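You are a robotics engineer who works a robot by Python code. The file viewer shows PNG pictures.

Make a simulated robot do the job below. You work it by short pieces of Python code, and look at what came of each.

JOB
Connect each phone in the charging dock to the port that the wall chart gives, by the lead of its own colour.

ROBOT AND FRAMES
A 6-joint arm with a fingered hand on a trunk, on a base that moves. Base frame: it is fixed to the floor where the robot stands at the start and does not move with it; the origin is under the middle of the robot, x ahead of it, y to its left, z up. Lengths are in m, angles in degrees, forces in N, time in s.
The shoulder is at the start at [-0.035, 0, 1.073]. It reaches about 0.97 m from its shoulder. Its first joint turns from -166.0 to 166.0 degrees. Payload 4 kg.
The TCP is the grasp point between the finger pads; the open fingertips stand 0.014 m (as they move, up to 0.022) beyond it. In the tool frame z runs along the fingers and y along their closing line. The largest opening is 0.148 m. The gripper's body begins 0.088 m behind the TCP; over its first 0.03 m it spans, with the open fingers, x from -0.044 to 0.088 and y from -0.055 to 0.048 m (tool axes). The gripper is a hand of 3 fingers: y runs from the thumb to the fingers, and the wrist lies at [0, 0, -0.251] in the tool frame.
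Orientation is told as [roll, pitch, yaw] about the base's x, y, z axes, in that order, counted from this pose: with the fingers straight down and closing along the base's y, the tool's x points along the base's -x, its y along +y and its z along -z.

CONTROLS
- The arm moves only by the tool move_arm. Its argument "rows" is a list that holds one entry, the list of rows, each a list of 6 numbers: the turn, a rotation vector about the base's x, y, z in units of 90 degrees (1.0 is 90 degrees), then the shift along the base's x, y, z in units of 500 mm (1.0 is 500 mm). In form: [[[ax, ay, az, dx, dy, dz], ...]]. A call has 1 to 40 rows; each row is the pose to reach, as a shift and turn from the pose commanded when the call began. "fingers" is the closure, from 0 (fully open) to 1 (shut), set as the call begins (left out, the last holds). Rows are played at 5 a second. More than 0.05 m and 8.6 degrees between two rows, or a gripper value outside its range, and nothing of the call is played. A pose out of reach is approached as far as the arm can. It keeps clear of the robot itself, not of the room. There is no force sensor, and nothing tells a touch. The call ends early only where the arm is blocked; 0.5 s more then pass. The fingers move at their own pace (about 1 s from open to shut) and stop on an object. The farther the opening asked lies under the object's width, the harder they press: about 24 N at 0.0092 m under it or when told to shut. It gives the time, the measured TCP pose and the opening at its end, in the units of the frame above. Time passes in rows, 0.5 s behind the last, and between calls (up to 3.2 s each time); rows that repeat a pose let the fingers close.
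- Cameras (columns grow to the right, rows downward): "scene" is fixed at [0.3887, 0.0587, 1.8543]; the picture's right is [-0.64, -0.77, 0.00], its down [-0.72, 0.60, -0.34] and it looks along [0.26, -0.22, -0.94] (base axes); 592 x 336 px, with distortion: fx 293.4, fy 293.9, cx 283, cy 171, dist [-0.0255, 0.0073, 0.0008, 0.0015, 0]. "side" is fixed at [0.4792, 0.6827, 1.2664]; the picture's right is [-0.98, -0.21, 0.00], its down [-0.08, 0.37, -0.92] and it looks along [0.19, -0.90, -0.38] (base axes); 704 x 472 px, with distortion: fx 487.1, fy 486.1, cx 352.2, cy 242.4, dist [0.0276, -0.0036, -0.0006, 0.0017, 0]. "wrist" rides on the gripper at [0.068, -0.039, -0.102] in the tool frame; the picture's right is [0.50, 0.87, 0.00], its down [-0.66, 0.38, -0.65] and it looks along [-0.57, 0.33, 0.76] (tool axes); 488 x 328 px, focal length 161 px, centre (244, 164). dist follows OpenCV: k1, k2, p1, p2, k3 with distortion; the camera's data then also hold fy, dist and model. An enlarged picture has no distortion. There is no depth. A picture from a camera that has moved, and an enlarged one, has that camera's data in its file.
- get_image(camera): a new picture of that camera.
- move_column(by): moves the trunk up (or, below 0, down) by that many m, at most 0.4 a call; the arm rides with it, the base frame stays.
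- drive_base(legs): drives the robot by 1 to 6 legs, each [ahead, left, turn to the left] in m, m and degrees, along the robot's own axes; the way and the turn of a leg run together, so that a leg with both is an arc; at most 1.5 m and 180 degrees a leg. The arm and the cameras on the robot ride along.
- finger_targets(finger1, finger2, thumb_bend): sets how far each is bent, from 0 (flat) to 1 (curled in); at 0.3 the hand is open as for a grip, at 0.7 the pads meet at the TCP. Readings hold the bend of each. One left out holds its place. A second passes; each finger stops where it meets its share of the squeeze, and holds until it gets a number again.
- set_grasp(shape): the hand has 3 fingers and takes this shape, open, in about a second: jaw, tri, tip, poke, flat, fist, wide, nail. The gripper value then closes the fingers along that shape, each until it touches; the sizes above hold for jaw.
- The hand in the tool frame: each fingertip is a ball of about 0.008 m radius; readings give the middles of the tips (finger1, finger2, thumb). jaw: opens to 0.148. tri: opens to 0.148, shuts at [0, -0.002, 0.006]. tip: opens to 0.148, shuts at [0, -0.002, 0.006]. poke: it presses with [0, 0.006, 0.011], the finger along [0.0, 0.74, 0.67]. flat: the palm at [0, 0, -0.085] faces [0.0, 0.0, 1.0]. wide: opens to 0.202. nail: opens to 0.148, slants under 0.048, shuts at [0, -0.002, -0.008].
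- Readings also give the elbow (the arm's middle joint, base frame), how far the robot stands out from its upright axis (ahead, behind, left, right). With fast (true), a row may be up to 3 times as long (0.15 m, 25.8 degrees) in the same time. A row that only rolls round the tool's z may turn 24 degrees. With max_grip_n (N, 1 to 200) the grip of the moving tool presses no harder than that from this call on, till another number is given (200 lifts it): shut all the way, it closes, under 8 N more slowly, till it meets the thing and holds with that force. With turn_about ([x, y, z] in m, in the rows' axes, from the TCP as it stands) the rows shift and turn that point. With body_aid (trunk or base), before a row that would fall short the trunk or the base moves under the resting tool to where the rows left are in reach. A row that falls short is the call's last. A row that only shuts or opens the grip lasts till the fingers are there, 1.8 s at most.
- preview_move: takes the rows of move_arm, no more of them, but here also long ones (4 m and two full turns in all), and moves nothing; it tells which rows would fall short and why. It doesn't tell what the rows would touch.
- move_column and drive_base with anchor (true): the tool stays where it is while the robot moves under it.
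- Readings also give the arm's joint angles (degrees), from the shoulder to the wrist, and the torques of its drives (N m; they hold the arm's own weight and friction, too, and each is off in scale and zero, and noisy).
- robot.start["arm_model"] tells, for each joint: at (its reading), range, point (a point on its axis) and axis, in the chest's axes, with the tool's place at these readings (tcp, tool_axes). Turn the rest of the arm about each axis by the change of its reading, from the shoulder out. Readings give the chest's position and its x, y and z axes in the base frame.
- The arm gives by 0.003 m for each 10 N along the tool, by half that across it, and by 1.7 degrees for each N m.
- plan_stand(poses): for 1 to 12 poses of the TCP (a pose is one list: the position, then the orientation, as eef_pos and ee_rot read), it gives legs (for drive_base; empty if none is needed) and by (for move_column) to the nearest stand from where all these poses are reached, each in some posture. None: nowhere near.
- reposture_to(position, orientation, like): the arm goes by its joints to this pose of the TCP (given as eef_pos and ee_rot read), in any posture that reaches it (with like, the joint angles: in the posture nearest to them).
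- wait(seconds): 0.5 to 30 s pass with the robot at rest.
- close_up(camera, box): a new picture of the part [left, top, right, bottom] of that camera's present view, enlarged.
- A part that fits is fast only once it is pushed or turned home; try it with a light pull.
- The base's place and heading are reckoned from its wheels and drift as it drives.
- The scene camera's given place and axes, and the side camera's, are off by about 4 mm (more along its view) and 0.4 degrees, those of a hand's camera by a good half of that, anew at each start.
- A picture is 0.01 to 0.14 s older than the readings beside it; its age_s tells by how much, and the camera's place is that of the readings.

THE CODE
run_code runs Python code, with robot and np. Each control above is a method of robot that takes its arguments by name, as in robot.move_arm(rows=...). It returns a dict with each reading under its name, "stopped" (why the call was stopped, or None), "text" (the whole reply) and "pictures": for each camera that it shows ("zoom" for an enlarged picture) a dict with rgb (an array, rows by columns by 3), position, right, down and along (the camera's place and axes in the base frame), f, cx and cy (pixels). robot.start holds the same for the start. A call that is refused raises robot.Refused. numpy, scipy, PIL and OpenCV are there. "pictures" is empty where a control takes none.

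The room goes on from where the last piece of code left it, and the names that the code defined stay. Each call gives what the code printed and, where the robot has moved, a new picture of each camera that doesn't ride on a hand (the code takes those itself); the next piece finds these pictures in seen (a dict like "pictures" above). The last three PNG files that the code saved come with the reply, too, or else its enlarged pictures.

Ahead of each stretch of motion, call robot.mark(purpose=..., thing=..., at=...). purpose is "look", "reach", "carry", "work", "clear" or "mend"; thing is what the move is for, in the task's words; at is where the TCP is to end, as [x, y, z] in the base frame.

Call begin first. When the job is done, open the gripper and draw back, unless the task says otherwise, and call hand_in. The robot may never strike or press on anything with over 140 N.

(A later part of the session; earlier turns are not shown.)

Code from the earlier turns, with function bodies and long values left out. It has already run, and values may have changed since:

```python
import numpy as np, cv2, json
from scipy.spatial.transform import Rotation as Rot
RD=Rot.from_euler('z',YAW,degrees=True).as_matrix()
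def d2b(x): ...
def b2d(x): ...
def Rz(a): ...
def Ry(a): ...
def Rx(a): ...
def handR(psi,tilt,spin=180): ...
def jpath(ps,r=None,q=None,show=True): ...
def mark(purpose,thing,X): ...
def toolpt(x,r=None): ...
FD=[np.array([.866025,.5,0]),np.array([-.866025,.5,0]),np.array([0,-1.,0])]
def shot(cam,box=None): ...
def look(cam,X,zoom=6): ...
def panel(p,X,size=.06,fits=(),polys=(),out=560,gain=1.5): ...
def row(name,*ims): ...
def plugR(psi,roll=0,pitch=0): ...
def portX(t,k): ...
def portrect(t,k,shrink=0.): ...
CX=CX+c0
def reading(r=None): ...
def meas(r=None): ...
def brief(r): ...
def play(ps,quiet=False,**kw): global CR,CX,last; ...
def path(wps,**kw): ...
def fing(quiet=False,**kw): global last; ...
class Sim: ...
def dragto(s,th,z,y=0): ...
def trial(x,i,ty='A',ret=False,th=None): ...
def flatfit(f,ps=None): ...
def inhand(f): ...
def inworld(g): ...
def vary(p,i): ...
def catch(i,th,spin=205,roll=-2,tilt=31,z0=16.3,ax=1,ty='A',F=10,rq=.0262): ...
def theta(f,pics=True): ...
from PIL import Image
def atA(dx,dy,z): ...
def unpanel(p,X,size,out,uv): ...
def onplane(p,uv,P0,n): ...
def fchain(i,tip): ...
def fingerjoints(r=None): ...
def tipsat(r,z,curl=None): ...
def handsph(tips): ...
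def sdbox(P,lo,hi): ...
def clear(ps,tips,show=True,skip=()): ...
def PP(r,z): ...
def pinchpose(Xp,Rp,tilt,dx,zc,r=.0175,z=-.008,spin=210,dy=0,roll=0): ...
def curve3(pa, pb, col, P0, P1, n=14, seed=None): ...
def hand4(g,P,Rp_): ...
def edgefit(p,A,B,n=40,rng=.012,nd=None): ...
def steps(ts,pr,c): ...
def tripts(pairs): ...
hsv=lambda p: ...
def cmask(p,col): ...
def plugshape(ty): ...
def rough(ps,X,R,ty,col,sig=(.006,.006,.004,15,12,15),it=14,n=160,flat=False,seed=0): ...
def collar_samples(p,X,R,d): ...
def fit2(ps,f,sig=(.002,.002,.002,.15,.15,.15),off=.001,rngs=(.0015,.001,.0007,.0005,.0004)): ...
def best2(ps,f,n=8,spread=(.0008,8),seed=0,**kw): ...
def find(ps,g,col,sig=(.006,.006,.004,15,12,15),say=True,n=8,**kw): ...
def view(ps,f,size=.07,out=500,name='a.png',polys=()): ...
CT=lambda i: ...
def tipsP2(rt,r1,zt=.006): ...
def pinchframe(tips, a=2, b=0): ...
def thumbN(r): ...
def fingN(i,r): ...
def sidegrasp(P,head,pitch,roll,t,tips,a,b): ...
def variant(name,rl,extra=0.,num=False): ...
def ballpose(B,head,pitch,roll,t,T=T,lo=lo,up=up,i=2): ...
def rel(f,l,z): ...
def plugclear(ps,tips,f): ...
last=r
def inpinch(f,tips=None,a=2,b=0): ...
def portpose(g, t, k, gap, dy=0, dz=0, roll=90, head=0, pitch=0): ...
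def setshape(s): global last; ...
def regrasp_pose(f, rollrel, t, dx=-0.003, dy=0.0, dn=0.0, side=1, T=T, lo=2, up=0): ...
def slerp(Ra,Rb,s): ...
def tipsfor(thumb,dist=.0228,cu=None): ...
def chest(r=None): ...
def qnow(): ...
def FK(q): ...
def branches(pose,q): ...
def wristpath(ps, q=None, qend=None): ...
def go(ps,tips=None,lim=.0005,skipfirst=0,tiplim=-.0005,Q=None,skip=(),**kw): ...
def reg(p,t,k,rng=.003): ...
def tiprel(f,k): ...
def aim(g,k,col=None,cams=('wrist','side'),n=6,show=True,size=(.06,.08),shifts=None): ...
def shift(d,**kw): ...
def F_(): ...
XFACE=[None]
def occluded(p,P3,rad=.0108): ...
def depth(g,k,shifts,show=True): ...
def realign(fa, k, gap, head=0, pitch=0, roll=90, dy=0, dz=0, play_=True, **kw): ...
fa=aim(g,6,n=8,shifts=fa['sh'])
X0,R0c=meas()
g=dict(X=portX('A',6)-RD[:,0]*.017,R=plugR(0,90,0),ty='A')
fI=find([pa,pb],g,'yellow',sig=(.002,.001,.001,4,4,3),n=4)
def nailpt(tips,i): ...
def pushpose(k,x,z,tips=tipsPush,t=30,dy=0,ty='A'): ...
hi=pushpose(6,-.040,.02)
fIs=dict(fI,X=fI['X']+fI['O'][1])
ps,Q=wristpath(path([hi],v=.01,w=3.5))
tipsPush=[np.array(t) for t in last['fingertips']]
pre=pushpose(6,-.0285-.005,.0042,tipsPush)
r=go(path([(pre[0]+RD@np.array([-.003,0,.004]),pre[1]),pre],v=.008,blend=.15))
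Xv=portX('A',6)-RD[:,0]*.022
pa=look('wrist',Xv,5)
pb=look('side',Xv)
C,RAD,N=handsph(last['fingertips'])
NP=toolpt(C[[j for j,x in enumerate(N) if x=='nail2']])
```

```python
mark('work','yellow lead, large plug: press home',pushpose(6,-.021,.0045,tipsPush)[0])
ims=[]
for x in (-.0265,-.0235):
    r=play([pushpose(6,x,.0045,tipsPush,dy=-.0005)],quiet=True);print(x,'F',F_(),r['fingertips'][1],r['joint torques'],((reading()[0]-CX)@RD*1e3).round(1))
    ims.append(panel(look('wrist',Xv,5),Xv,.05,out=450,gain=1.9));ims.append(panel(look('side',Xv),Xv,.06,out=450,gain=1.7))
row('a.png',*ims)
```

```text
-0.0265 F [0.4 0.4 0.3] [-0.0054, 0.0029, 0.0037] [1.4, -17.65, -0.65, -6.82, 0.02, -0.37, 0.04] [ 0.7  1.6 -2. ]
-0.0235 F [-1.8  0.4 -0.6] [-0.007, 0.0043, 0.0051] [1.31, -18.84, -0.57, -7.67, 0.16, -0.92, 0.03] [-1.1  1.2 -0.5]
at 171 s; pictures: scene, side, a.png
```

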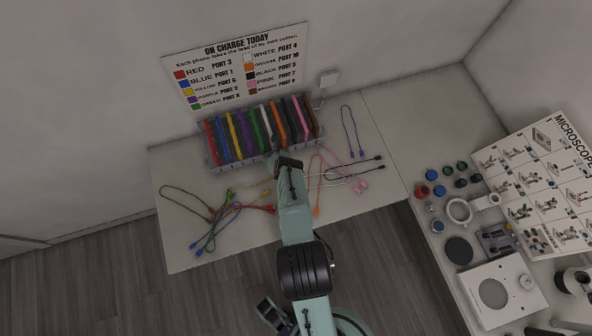

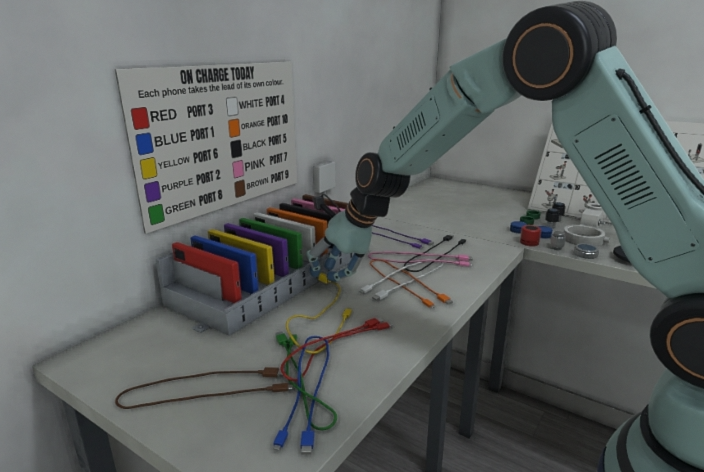

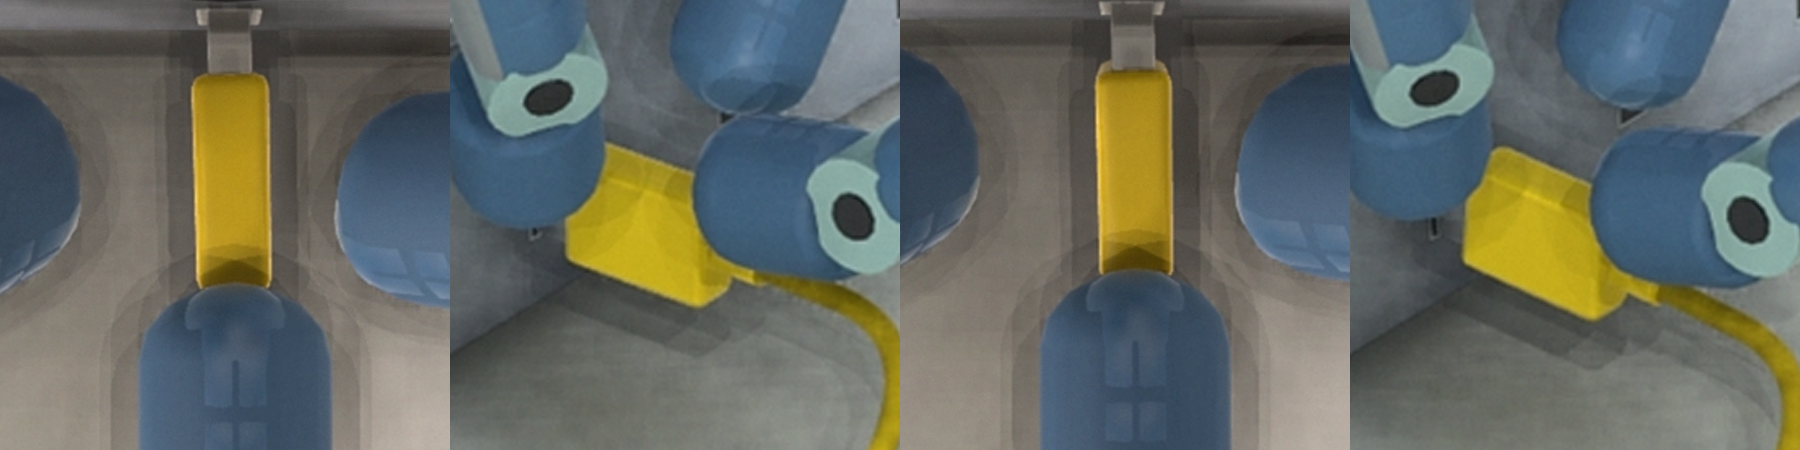

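```python
SHUT=[np.array([.007,.004,.006]),np.array([-.007,.004,.006]),np.array([0,-.008,.006])]
def push2(k,x,z,t=35,dy=0,ty='A',tips=SHUT,spin=210,pair=(1,2)):
    # x: where the plug's rear face would be when touched; z: height of the two ball centres over the plug's axis
    R=handR(0,t,spin);P=portX(ty,k)+RD@np.array([x-.0068,dy,z]);return P-R@((tips[pair[0]]+tips[pair[1]])/2),R
X0,R0c=meas()
pre=push2(6,-.0286-.007,.0115)
ps=path([(X0+RD@np.array([-.010,0,.006]),R0c),push2(6,-.042,.02),pre],v=.008,w=7,blend=.2)
Q,_=jpath(ps);print(Q.round(0)); clear([push2(6,x,.0095) for x in (-.028,-.023,-.018)],SHUT);print(plugclear(ps[3:],SHUT,fIs),plugclear(ps[3:],tipsPush,fIs))
```

```text
n 14 end [ 31.  17. 109.  52.  12.   5.] min|j5| 12.0 maxstep [ 0.  1.  1.  4.  1. 11.] err 0.0
[[ 31.  20. 102.  29.  20.  89.]
 [ 31.  19. 103.  29.  19.  88.]
 [ 31.  18. 104.  30.  19.  85.]
 [ 31.  18. 105.  30.  18.  78.]
 [ 31.  17. 106.  32.  17.  70.]
 [ 31.  17. 106.  33.  16.  62.]
 [ 31.  17. 107.  35.  15.  53.]
 [ 31.  17. 108.  38.  15.  44.]
 [ 31.  16. 109.  41.  14.  34.]
 [ 31.  16. 109.  44.  13.  24.]
 [ 31.  16. 110.  48.  13.  13.]
 [ 31.  16. 110.  51.  13.   7.]
 [ 31.  17. 109.  52.  12.   6.]
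 [ 31.  17. 109.  52.  12.   5.]]
table:23.1 f2L1@0 | table:15.9 nail2@0 | dock:-0.9 f1L1@2 | dock:-0.4 f1L2@2 | ph6:4.4 f1L1@2 | ph6:4.9 f1L2@2
(np.float64(-0.0006), 'nail2', 10) (np.float64(0.0022), 'nail2', 10)
at 171 s; pictures: none, as the robot has not moved
```

```python
r=go(ps,tips=SHUT,fingers=1.0,max_grip_n=200);print(r['fingertips']);tq0=r['joint torques']
def pushview(Xv,size=.055,out=600):
    pa=look('wrist',Xv,5);pb=look('side',Xv);return [panel(pa,Xv,size,out=out,gain=1.9),panel(pb,Xv,size*1.1,out=out,gain=1.7)]
row('a.png',*pushview(Xv))
```

```text
table:21.1 f2L1@0 | table:17.9 nail2@13 | dock:14.2 f1L1@0 | dock:14.7 f1L2@0 | ph6:22.0 f1L1@13 | ph6:22.5 f1L2@13
n 14 end [ 31.  17. 109.  52.  12.   5.] min|j5| 12.0 maxstep [ 0.  1.  1.  4.  1. 11.] err 0.0
t 174.1  D [-42.5 -21.   36.7] read-cmd [ 0.5  0.8 -0.6] [-0.1 -0.  -0.2] bend [0.71, 0.71, 0.71] tips [[-6.2, 2.6, 5.0], [0.0, -5.6, 5.3]] 
  q [30.8, 17.2, 0.0, 109.3, 51.0, 12.3, 6.7] tq [1.56, -17.47, -0.64, -6.54, 0.19, -0.31, 0.01]
[[0.0047, 0.0029, 0.0064], [-0.0062, 0.0026, 0.005], [0.0, -0.0056, 0.0053]]
at 174 s; pictures: scene, side, a.png
```

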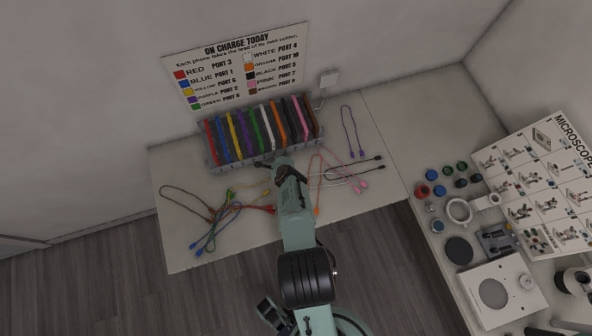

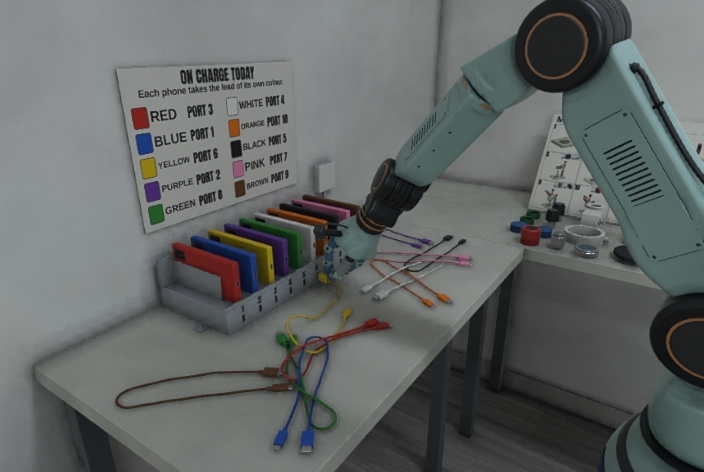

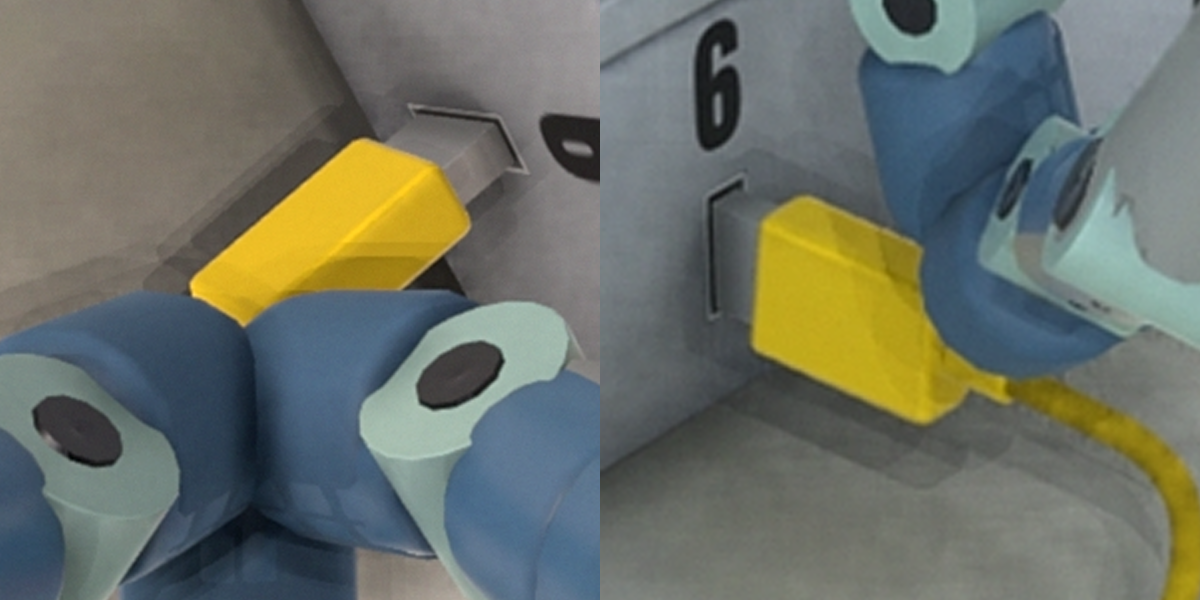

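```python
r=fing(finger1=0.665);print(r['fingertips'])
tp=[np.array(t) for t in r['fingertips']]
def push2(k,x,z,t=35,dy=0,ty='A',tips=None,spin=210,pair=(1,2)):
    tips=tips or tp
    R=handR(0,t,spin);P=portX(ty,k)+RD@np.array([x-.0079,dy,z]);return P-R@((tips[pair[0]]+tips[pair[1]])/2),R
clear([push2(6,x,.008) for x in (-.023,-.018)],tp)
r=play([push2(6,-.033,.007),push2(6,-.030,.0058)],quiet=True);tq0=r['joint torques']
ims=[]
for x,z in ((-.026,.0062),(-.023,.0075)):
    r=play([push2(6,x,z)],quiet=True);print(x,'F',F_(),r['fingertips'][1:],r['joint torques'],((reading()[0]-CX)@RD*1e3).round(1))
    ims+=pushview(Xv,out=450)
row('a.png',*ims)
```

```text
t 175.0  D [-42.5 -21.   36.7] read-cmd [ 0.4  0.9 -0.5] [ 0.  -0.1 -0.1] bend [0.66, 0.72, 0.73] tips [[-0.6, 8.3, 3.9], [0.1, -1.3, 3.3]] 
  q [30.8, 17.2, 0.0, 109.3, 51.0, 12.3, 6.7] tq [1.67, -17.41, -0.52, -6.72, 0.13, -0.3, 0.05]
[[0.0135, 0.0084, 0.0053], [-0.0006, 0.0083, 0.0039], [0.0001, -0.0013, 0.0033]]
table:18.1 f2L1@0 | table:14.2 nail3@0 | dock:-2.2 f1L1@1 | dock:-1.7 f1L2@1 | ph6:3.4 f1L1@1 | ph6:3.9 f1L2@1
-0.026 F [-1.2  0.6 -2.7] [[-0.0006, 0.0083, 0.0039], [-0.0001, -0.0018, 0.0028]] [1.42, -18.99, -0.25, -8.1, 0.27, -0.67, 0.03] [ 0.4  2.  -0.5]
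-0.023 F [-5.4  1.8 -1.4] [[-0.0006, 0.0083, 0.0039], [-0.0001, -0.0018, 0.0028]] [2.48, -18.43, -0.38, -9.71, 0.3, -1.29, 0.11] [-1.1  3.   0.2]
at 177 s; pictures: scene, side, a.png
```

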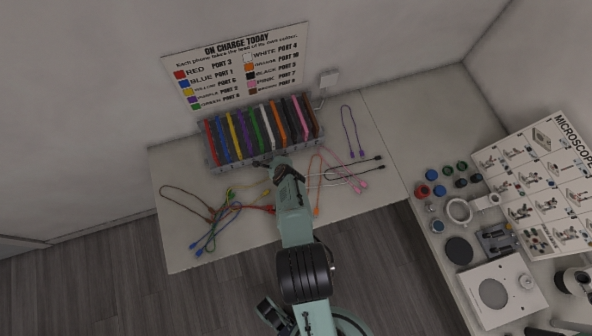

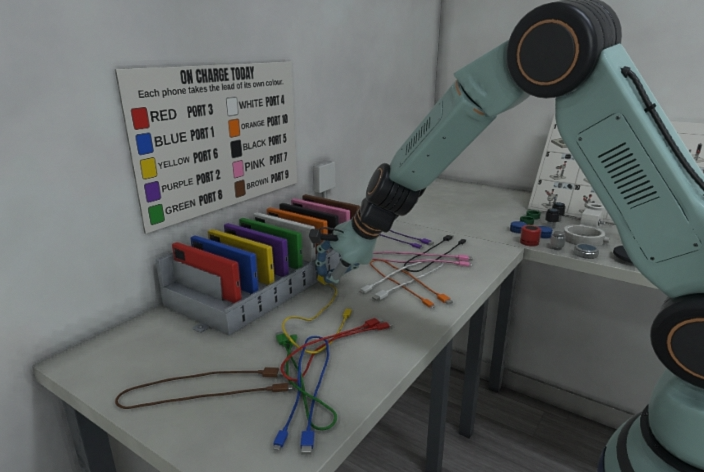

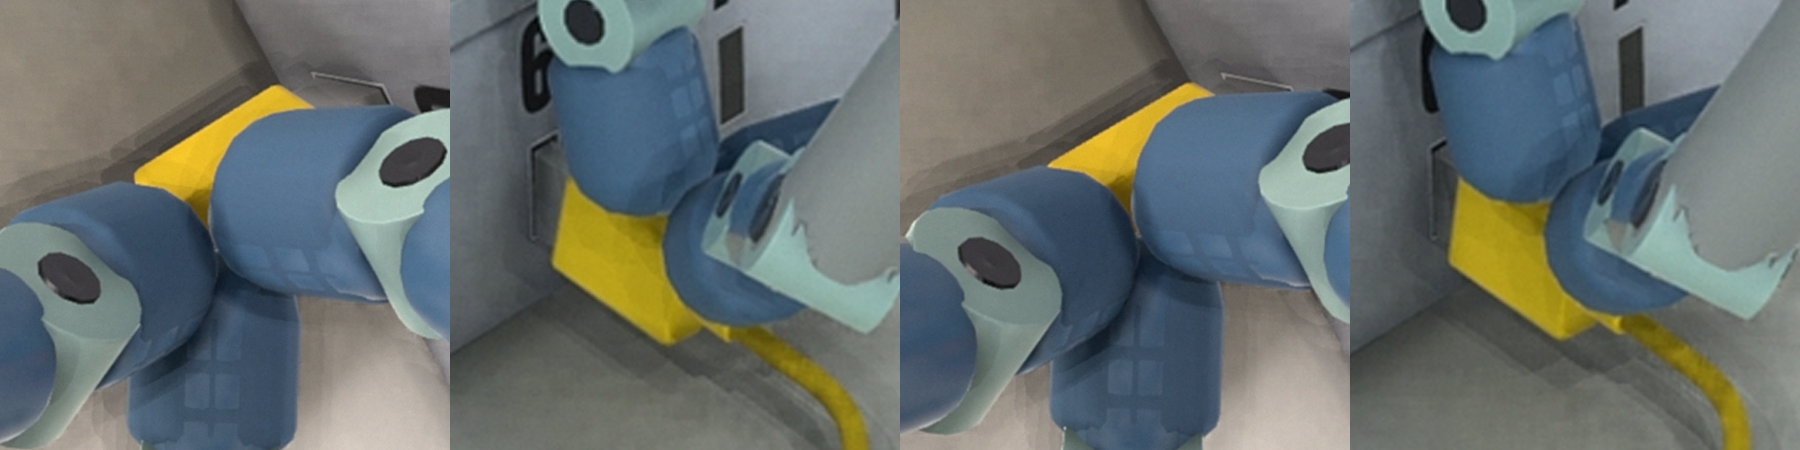

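```python
import time
Xv=portX('A',6)+RD@np.array([-.015,0,0])
ims=pushview(Xv)
row('a.png',*ims)
ps_=shot('scene');pd_=shot('side');pw_=shot('wrist')
Image.fromarray(cv2.resize(ps_['rgb'],None,fx=2,fy=2,interpolation=cv2.INTER_CUBIC)).save('b.png')
Image.fromarray(np.hstack([cv2.resize(pd_['rgb'],(976,656),interpolation=cv2.INTER_CUBIC),cv2.resize(pw_['rgb'],(976,656),interpolation=cv2.INTER_CUBIC)])).save('c.png')
print(last['text'])
print(F_())
```

```text
t: 176.9
eef_pos: [0.7099, -0.1873, 0.8279]
ee_rot: [19.1, 29.6, -167.3]
opening: 0.0018
shape: fingers
bend: [0.66, 0.72, 0.73]
fingertips: [[0.0135, 0.0084, 0.0053], [-0.0006, 0.0083, 0.0039], [-0.0001, -0.0018, 0.0028]]
joint angles: [30.0, 18.9, 0.0, 108.1, 51.1, 11.7, 7.1]
joint torques: [2.48, -18.43, -0.38, -9.71, 0.3, -1.29, 0.11]
elbow: [0.363, 0.0154, 1.2607]
joints allow a turn about the tool's z of: [170.0, -180.0]
trunk travel left (down, up): [-0.105, 0.212]
robot x, y, heading: [0.1877, 0.0985, -0.5]
stands out: [0.552, 0.318, 0.362, 0.318]
chest position: [0.1275, 0.0972, 0.963]
chest axes: [[0.9772, -0.0038, -0.2123], [0.0038, 1.0, -0.0003], [0.2123, -0.0005, 0.9772]]
[-5.4  1.8 -1.4]
at 178 s; pictures: a.png, b.png, c.png
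```

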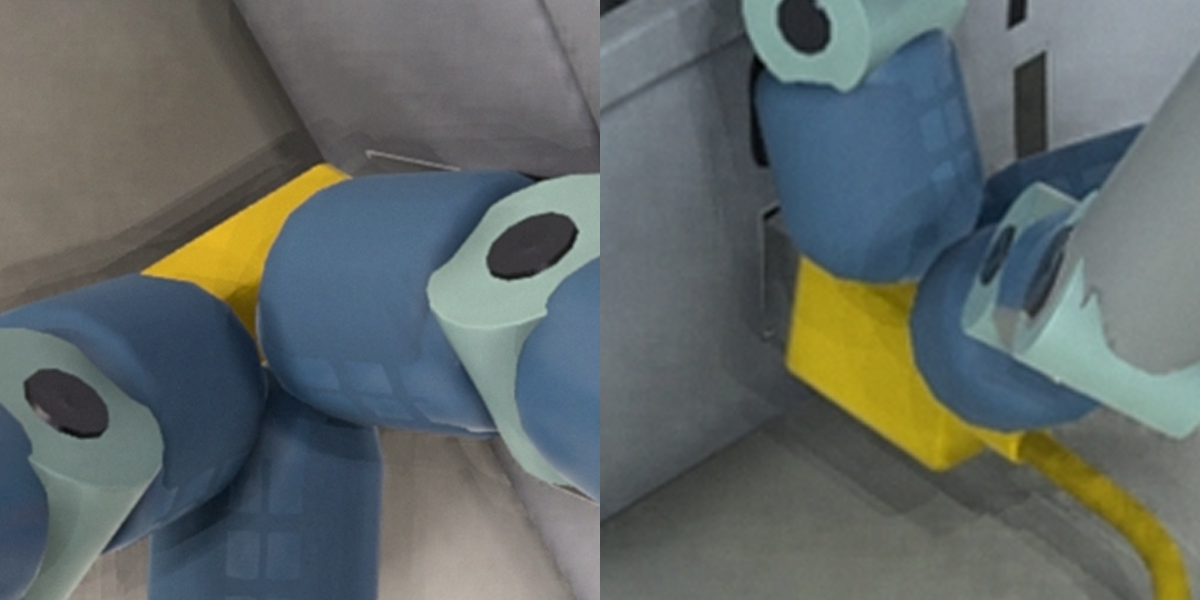

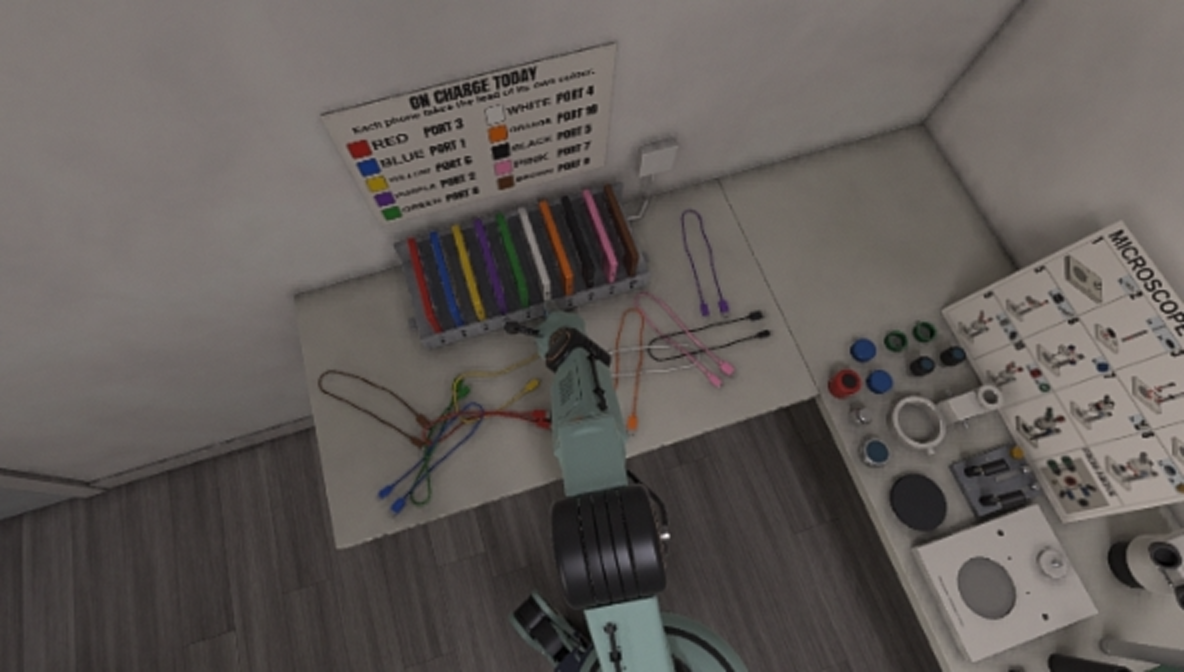

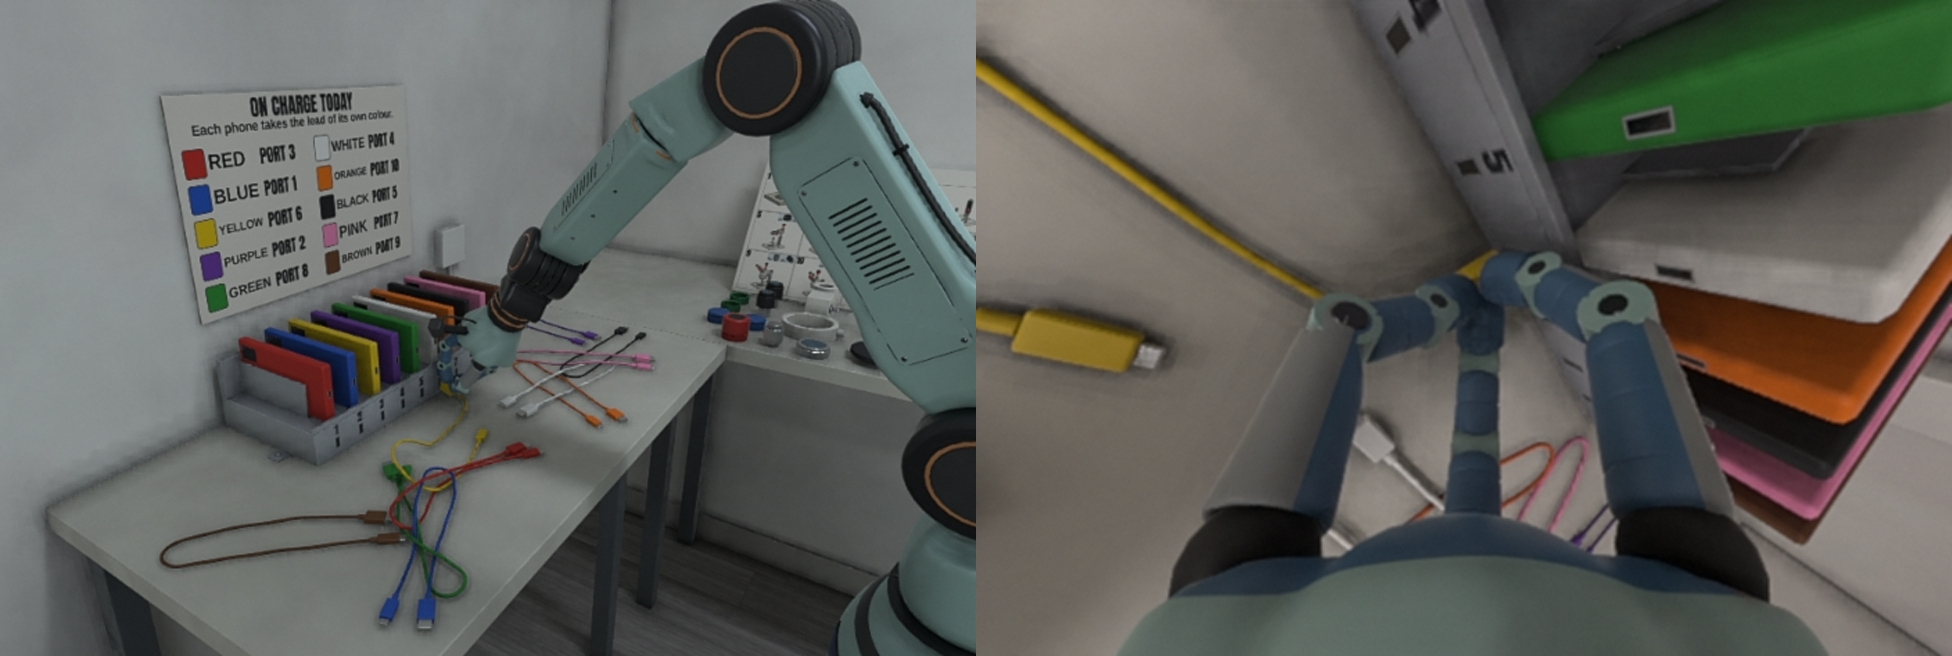

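```python
def p2tips(r,r2=None): return [fingN(0,r),CT(1),fingN(2,r if r2 is None else r2)]
def p2pose(P,t=35,r=.012,head=0,tips=None,roll=0):
    tips=tips or p2tips(r);o,Fp=pinchframe(tips,2,0);R=RD@Rz(head)@Rx(-roll)@Ry(-t)@Fp.T;return d2b(P)-R@o,R
X0,R0c=meas()
print(np.degrees(Rot.from_matrix(p2pose([0,0,0])[1]@handR(0,35,150).T).magnitude()))
w1=(X0+RD@np.array([-.008,0,.010]),R0c)
w2=p2pose([-.030,-.021,.045])
ps=path([w1,w2],v=.012,w=8)
Q,E=jpath(ps);clear(ps,last['fingertips']);clear(ps[-1:],p2tips(.019))
for x in (-.02,-.0145):
    for t in (30,35,40,45): print(x,t,end=' ');clear([p2pose([x,-.021,.018],t)],p2tips(.012))
mark('mend','yellow lead, large plug',w2[0])
go(ps,Q=Q)
ims=pushview(Xv);row('a.png',*ims)
```

```text
1.156757342909105e-05
n 11 end [ 31.  17. 108.  47.  14.  71.] min|j5| 12.0 maxstep [0. 1. 1. 1. 0. 8.] err 0.0
table:19.7 f2L1@0 | table:16.0 nail3@0 | dock:4.7 f1L1@0 | dock:5.2 f1L2@0 | ph6:10.2 f1L1@0 | ph6:10.7 f1L2@0
dock:21.1 f3L1@0 | dock:17.4 nail3@0 | ph5:25.1 f3L1@0 | ph6:24.7 nail3@0
-0.02 30 table:23.6 f1L1@0 | table:4.1 nail3@0 | dock:9.4 f3L1@0 | dock:9.9 f3L2@0 | ph6:18.0 cam@0 | ph5:20.6 f3L2@0
-0.02 35 table:22.8 f2L0@0 | table:4.2 nail3@0 | dock:10.8 f3L1@0 | dock:10.6 nail3@0 | ph5:21.2 f3L1@0 | ph5:21.7 f3L2@0
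-0.02 40 table:17.8 f2L0@0 | table:4.4 nail3@0 | dock:12.2 f3L1@0 | dock:9.9 nail3@0 | ph5:22.5 f3L1@0 | ph5:23.0 f3L2@0
-0.02 45 table:12.8 f2L0@0 | table:4.7 nail3@0 | dock:13.5 f3L1@0 | dock:9.3 nail3@0 | ph5:23.7 f3L1@0 | ph5:24.2 f3L2@0
-0.0145 30 table:23.6 f1L1@0 | table:4.1 nail3@0 | dock:3.9 f3L1@0 | dock:4.4 f3L2@0 | ph5:15.5 f3L1@0 | ph5:16.1 f3L2@0
-0.0145 35 table:22.8 f2L0@0 | table:4.2 nail3@0 | dock:5.3 f3L1@0 | dock:5.1 nail3@0 | ph5:16.7 f3L1@0 | ph5:17.2 f3L2@0
-0.0145 40 table:17.8 f2L0@0 | table:4.4 nail3@0 | dock:6.7 f3L1@0 | dock:4.4 nail3@0 | ph5:17.8 f3L1@0 | ph5:18.3 f3L2@0
-0.0145 45 table:12.8 f2L0@0 | table:4.7 nail3@0 | dock:8.0 f3L1@0 | dock:3.8 nail3@0 | ph5:19.0 f3L1@0 | ph5:19.5 f3L2@0
table:19.7 f2L1@0 | table:16.0 nail3@0 | dock:4.7 f1L1@0 | dock:5.2 f1L2@0 | ph6:10.2 f1L1@0 | ph6:10.7 f1L2@0
t 180.4  D [-38.4 -21.   46.5] read-cmd [ 0.6 -0.5  0.6] [-0.   0.   0.2] bend [0.66, 0.72, 0.74] tips [[-0.1, 9.4, 4.6], [-0.2, -1.4, 3.1]] 
  q [31.1, 16.9, 0.0, 107.7, 45.7, 13.9, 71.7] tq [0.87, -16.64, -0.23, -6.93, 0.06, -0.44, 0.05]
at 180 s; pictures: scene, side, a.png
```

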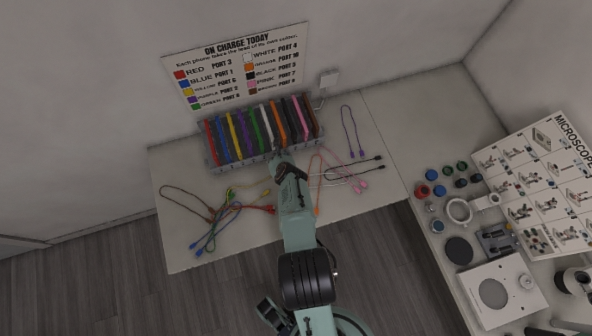

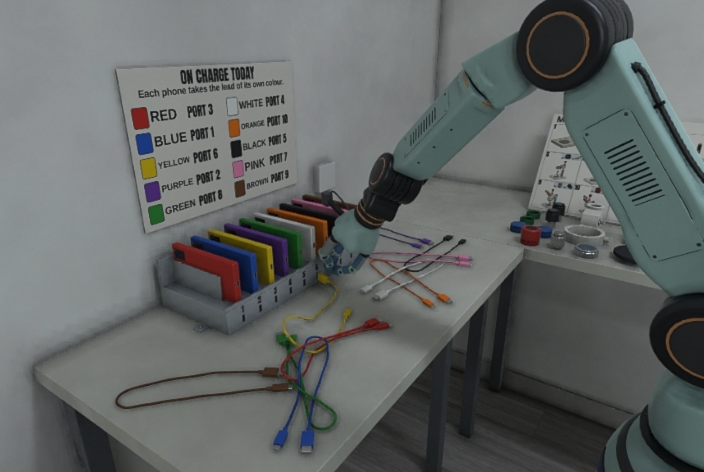

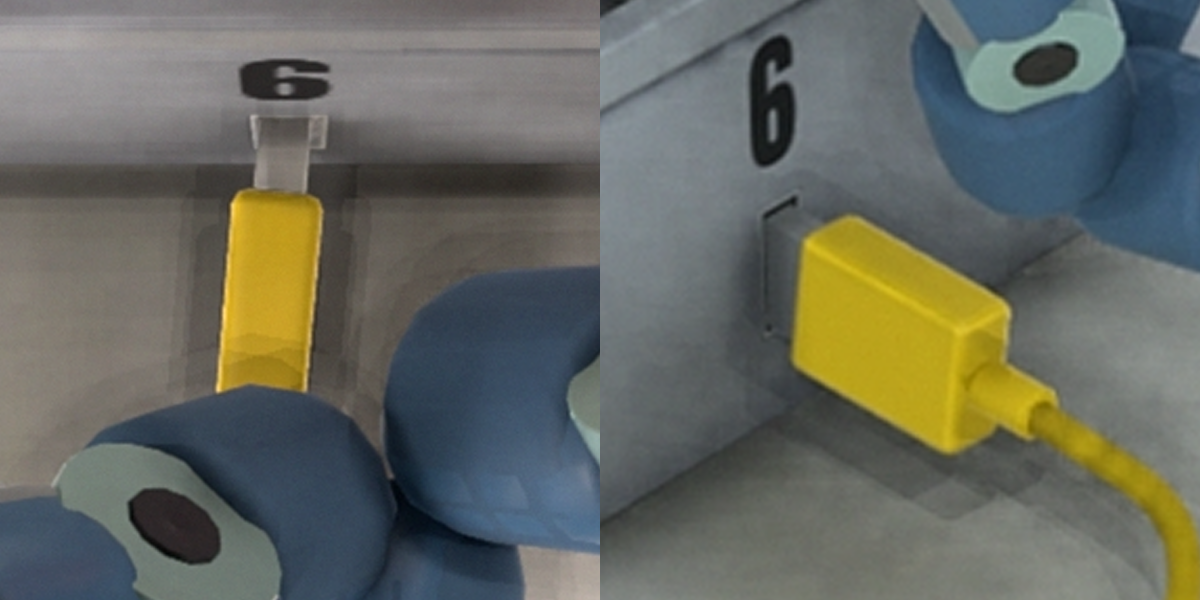

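```python
g=dict(fI,R=plugR(0,90,8),X=portX('A',6)-plugR(0,90,8)[:,0]*.0171)
XFACE[0]=0.
fa_=aim(g,6,col='yellow',shifts=fa['sh'])
XFACE[0]=None
```

```text
port not seen in wrist None
  port not seen in side None
 pos mm [-17.2 -18.4  16. ] head,pitch,roll [-5.6  8.4 89.5] sd [0.26 0.2  0.03 0.25 0.27 0.5 ] inl 0.93/104
tip-port [3.01 0.58 1.05] shifts {'wrist': [-0.5, -0.3, -0.2], 'side': [-0.2, -0.2, 0.0]}
at 180 s; pictures: a.png
```

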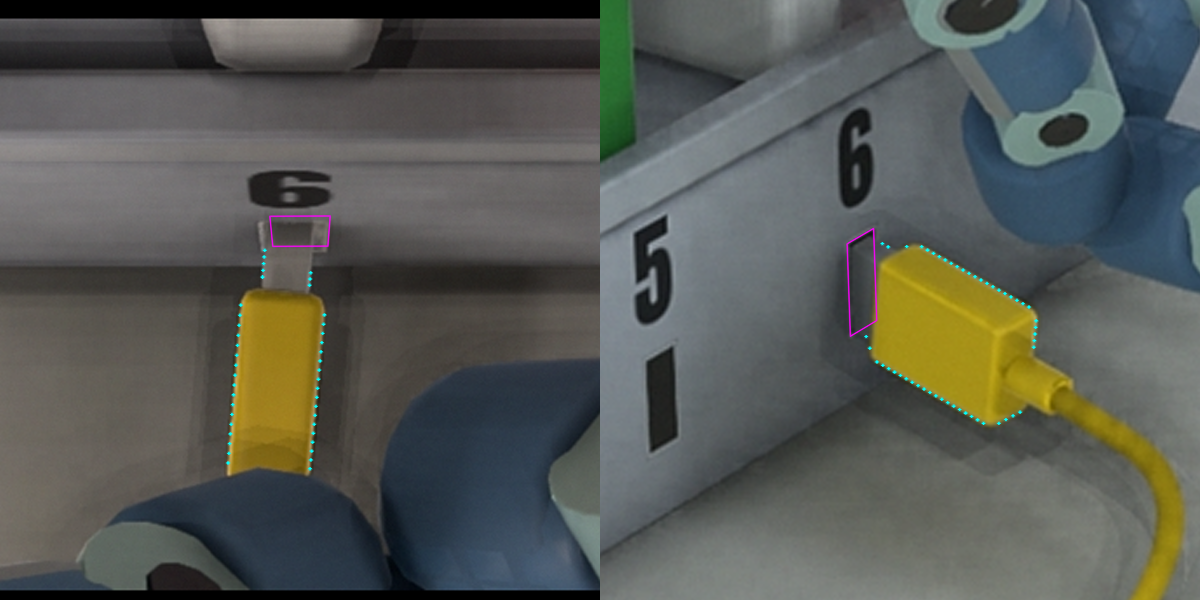

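```python
Pp=b2d(fa_['X']-fa_['R'][:,0]*.003);Pp[2]=.0165;Pp[1]-=.0003
tgt=p2pose(Pp)
mark('reach','yellow lead, large plug',tgt[0])
r=fing(finger1=.64,thumb_bend=.64,finger2=1.0);print(r['fingertips'])
```

```text
t 181.7  D [-38.4 -21.   46.5] read-cmd [ 0.9 -0.2  0.2] [-0.   0.   0.1] bend [0.64, 0.88, 0.64] tips [[16.4, -10.3, -21.1], [-0.4, -18.6, 5.8]] 
  q [31.0, 17.0, 0.0, 107.7, 45.7, 13.9, 71.9] tq [1.64, -17.59, -0.28, -6.68, 0.13, -0.42, 0.06]
[[0.0169, 0.0098, 0.0059], [0.0164, -0.0103, -0.0211], [-0.0004, -0.0186, 0.0058]]
at 182 s; pictures: scene, side
```

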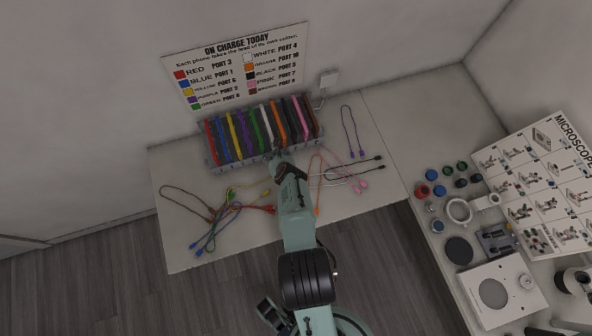

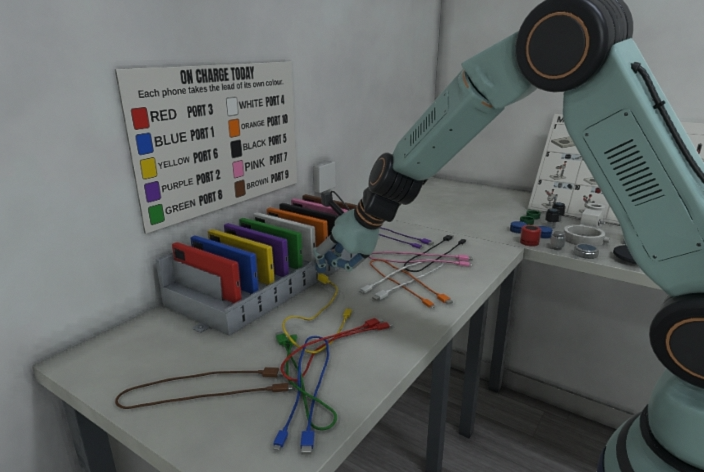

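```python
ps=path([tgt],v=.008,w=6)
tp_=[np.array(last['fingertips'][0]),CT(1),np.array(last['fingertips'][2])]
print(plugclear(ps,tp_,fa_))
go(ps,tips=tp_,max_grip_n=200)
tq0=last['joint torques'];print(last['fingertips'])
ims=pushview(Xv);row('a.png',*ims)
```

```text
(np.float64(0.0035), 'f3L2', 3)
table:21.3 f2L0@5 | table:4.5 nail3@5 | dock:8.6 f1L1@5 | dock:7.4 nail1@5 | ph5:17.2 f3L1@4 | ph5:17.7 f3L2@4
n 6 end [ 30.  21. 107.  56.  11.  63.] min|j5| 11.0 maxstep [0. 1. 0. 2. 1. 2.] err 0.0
t 183.4  D [-28.5 -18.5  18. ] read-cmd [ 2.   1.4 -0.8] [-0.   0.   0.2] bend [0.64, 1.0, 0.64] tips [[17.8, -10.2, -45.1], [-0.2, -12.9, -3.3]] 
  q [30.1, 20.8, 0.0, 106.7, 53.6, 11.5, 64.2] tq [1.93, -18.23, -0.64, -6.54, 0.18, -0.39, -0.05]
[[0.0169, 0.0098, 0.0059], [0.0178, -0.0102, -0.0451], [-0.0002, -0.0129, -0.0033]]
at 184 s; pictures: scene, side, a.png
```

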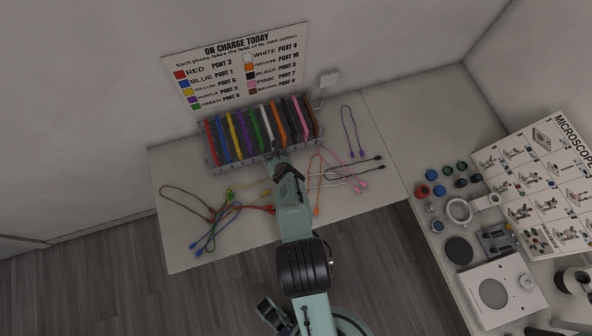

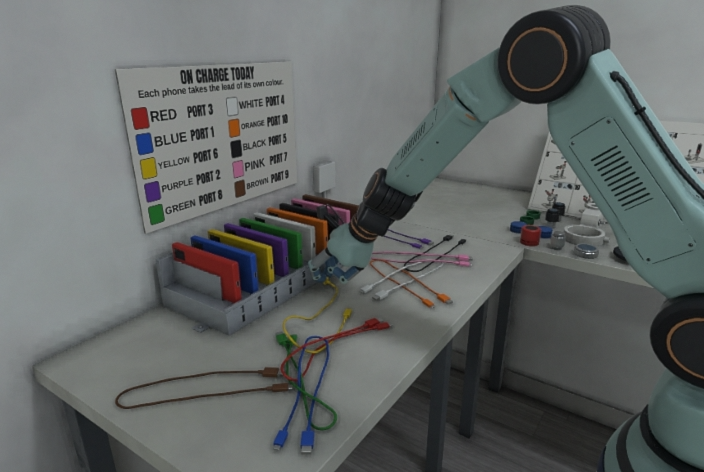

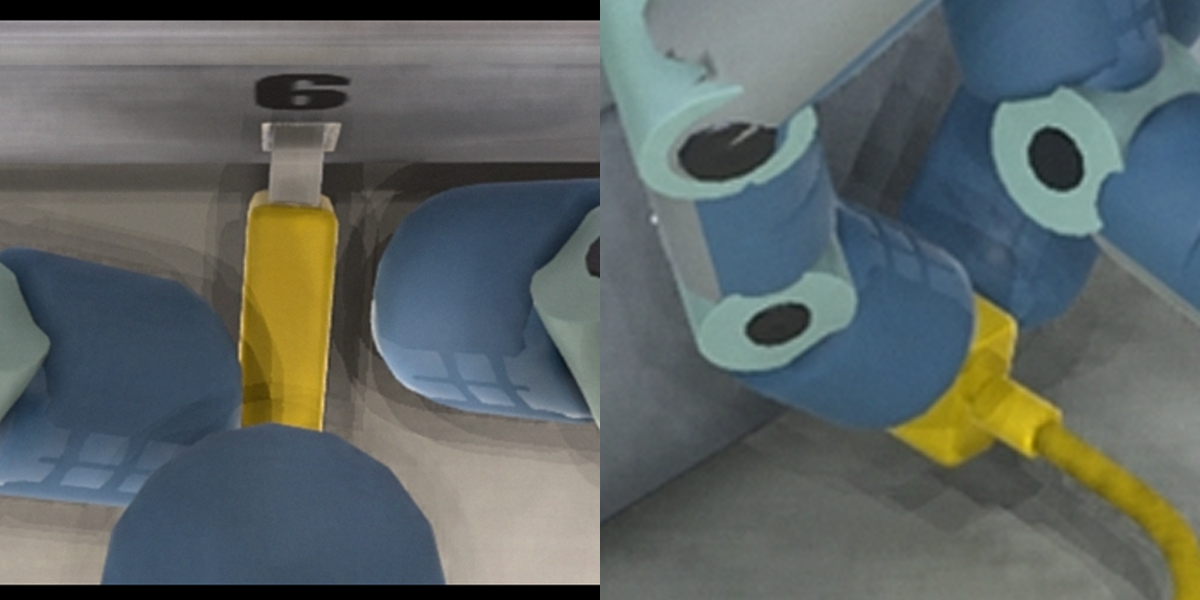

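```python
r=robot.get_image(camera='wrist');print(r['text']);print([k for k in r])
pw=r['pictures']['wrist']['rgb'];Image.fromarray(cv2.resize(np.clip(pw*1.5,0,255).astype(np.uint8),None,fx=2.5,fy=2.5,interpolation=cv2.INTER_CUBIC)).save('a.png')
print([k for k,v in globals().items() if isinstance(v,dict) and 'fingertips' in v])
for k,v in list(globals().items()):
    if isinstance(v,dict) and 'fingertips' in v: print(k,v['t'],v.get('shape'),v['bend'],(np.array(v['fingertips'])*1e3).round(1).tolist())
    if isinstance(v,dict) and 'r' in v and isinstance(v['r'],dict): w=v['r'];print(k,w['t'],w.get('shape'),w['bend'],(np.array(w['fingertips'])*1e3).round(1).tolist())
```

```text
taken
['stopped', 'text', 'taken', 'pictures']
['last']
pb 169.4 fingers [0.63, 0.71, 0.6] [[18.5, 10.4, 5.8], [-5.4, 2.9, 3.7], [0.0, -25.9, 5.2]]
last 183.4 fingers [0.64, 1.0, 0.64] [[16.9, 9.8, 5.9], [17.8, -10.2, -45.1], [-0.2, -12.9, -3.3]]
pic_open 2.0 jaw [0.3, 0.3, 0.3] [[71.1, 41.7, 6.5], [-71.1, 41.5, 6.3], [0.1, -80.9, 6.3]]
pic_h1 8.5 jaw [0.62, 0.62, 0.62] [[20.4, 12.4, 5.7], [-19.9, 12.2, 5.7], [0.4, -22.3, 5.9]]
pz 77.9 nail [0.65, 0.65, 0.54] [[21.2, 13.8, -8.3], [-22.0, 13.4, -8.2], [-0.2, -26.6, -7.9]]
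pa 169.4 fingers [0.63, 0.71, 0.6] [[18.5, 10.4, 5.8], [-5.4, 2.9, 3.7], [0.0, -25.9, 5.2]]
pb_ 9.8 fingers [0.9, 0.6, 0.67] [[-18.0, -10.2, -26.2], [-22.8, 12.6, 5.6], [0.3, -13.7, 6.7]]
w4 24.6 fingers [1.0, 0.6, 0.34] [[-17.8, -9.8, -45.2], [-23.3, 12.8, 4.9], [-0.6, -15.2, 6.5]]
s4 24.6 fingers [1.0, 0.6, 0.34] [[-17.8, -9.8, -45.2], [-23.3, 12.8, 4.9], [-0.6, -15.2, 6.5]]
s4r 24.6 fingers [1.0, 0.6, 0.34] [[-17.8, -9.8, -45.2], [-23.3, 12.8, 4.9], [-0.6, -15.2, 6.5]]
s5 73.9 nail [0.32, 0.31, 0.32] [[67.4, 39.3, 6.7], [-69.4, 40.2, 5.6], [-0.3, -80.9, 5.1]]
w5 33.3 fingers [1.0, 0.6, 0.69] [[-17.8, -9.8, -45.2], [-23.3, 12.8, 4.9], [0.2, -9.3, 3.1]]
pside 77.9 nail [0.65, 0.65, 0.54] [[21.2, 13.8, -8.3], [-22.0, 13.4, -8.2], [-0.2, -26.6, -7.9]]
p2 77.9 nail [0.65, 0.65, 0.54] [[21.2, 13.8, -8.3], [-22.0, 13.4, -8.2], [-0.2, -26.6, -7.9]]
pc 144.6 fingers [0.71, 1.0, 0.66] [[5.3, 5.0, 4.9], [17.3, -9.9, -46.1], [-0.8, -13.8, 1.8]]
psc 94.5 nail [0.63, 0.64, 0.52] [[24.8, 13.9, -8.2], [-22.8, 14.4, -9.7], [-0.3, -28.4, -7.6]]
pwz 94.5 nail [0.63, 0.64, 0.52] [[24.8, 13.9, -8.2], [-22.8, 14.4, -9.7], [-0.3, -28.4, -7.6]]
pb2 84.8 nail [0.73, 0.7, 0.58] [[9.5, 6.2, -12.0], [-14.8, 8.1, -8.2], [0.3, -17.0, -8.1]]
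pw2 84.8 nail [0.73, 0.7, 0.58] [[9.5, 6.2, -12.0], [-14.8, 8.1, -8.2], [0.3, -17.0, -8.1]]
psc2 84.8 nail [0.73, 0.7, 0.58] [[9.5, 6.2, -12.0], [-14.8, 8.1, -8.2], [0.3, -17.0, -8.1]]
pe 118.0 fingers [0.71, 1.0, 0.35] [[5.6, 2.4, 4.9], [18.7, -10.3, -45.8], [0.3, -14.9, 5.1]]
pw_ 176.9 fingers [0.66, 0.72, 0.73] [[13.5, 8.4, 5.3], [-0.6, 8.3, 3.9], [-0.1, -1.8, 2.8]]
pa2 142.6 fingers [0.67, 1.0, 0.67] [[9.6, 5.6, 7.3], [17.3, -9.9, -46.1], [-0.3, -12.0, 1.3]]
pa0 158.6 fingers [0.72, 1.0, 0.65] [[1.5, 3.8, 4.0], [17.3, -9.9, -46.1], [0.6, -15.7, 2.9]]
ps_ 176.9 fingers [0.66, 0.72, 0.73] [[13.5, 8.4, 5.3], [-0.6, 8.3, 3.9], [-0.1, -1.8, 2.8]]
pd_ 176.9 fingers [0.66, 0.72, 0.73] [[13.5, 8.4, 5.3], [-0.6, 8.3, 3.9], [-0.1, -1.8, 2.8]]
at 184 s; pictures: a.png
```

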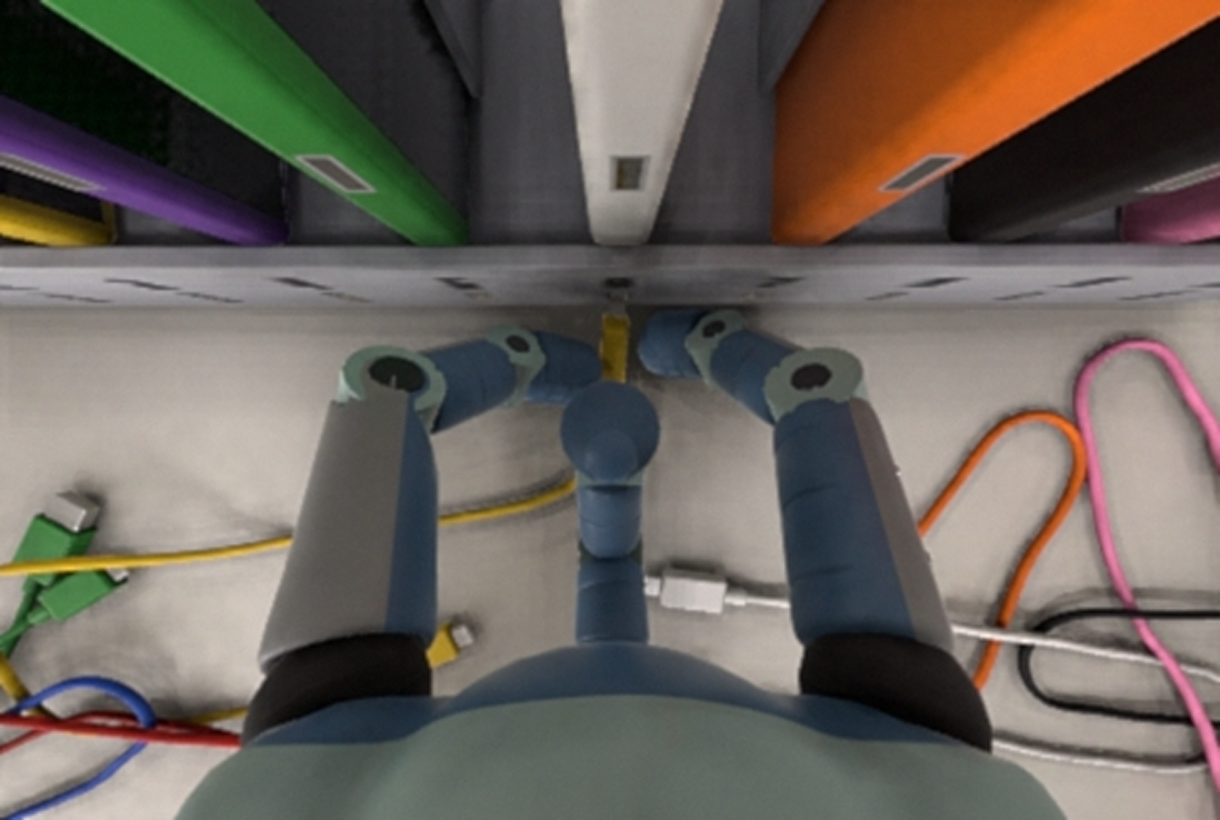

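```python
LOG=[]
_brief0=brief
def brief(r):
    X,R=reading(r);LOG.append(r)
    print('t',r['t'],r['stopped'] or '','D',(b2d(meas(r)[0])*1000).round(1),'read-cmd',((X-CX)@RD*1000).round(1),'bend',r['bend'],'tips',(np.array(r['fingertips'])*1000).round(1).tolist(),'F',F_())
r=fing(finger2=.93)
```

```text
t 184.8  D [-28.5 -18.5  18. ] read-cmd [ 2.   1.2 -0.9] bend [0.64, 0.93, 0.65] tips [[16.9, 9.8, 5.9], [17.4, -8.6, -33.2], [-0.2, -10.4, -1.3]] F [ 1.6  0.4 -1. ]
at 185 s; pictures: scene, side
```

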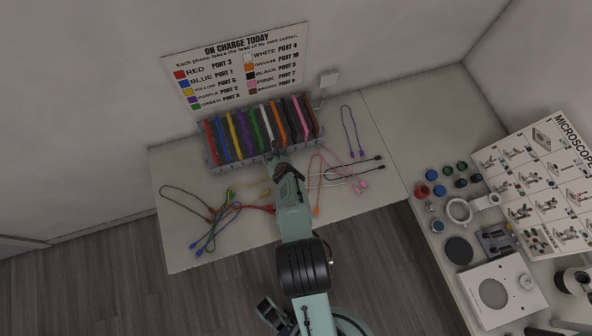

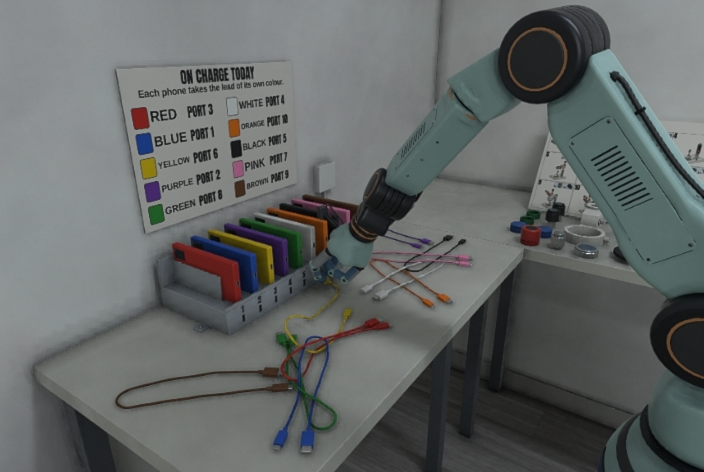

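```python
ims=pushview(Xv);row('a.png',*ims)
for t in last['fingertips']: print((b2d(toolpt(t))*1e3).round(1))
```

```text
[-17.1 -35.4  18.7]
[-31.7 -19.7  56.3]
[-25.1  -9.4  21.9]
at 185 s; pictures: a.png
```

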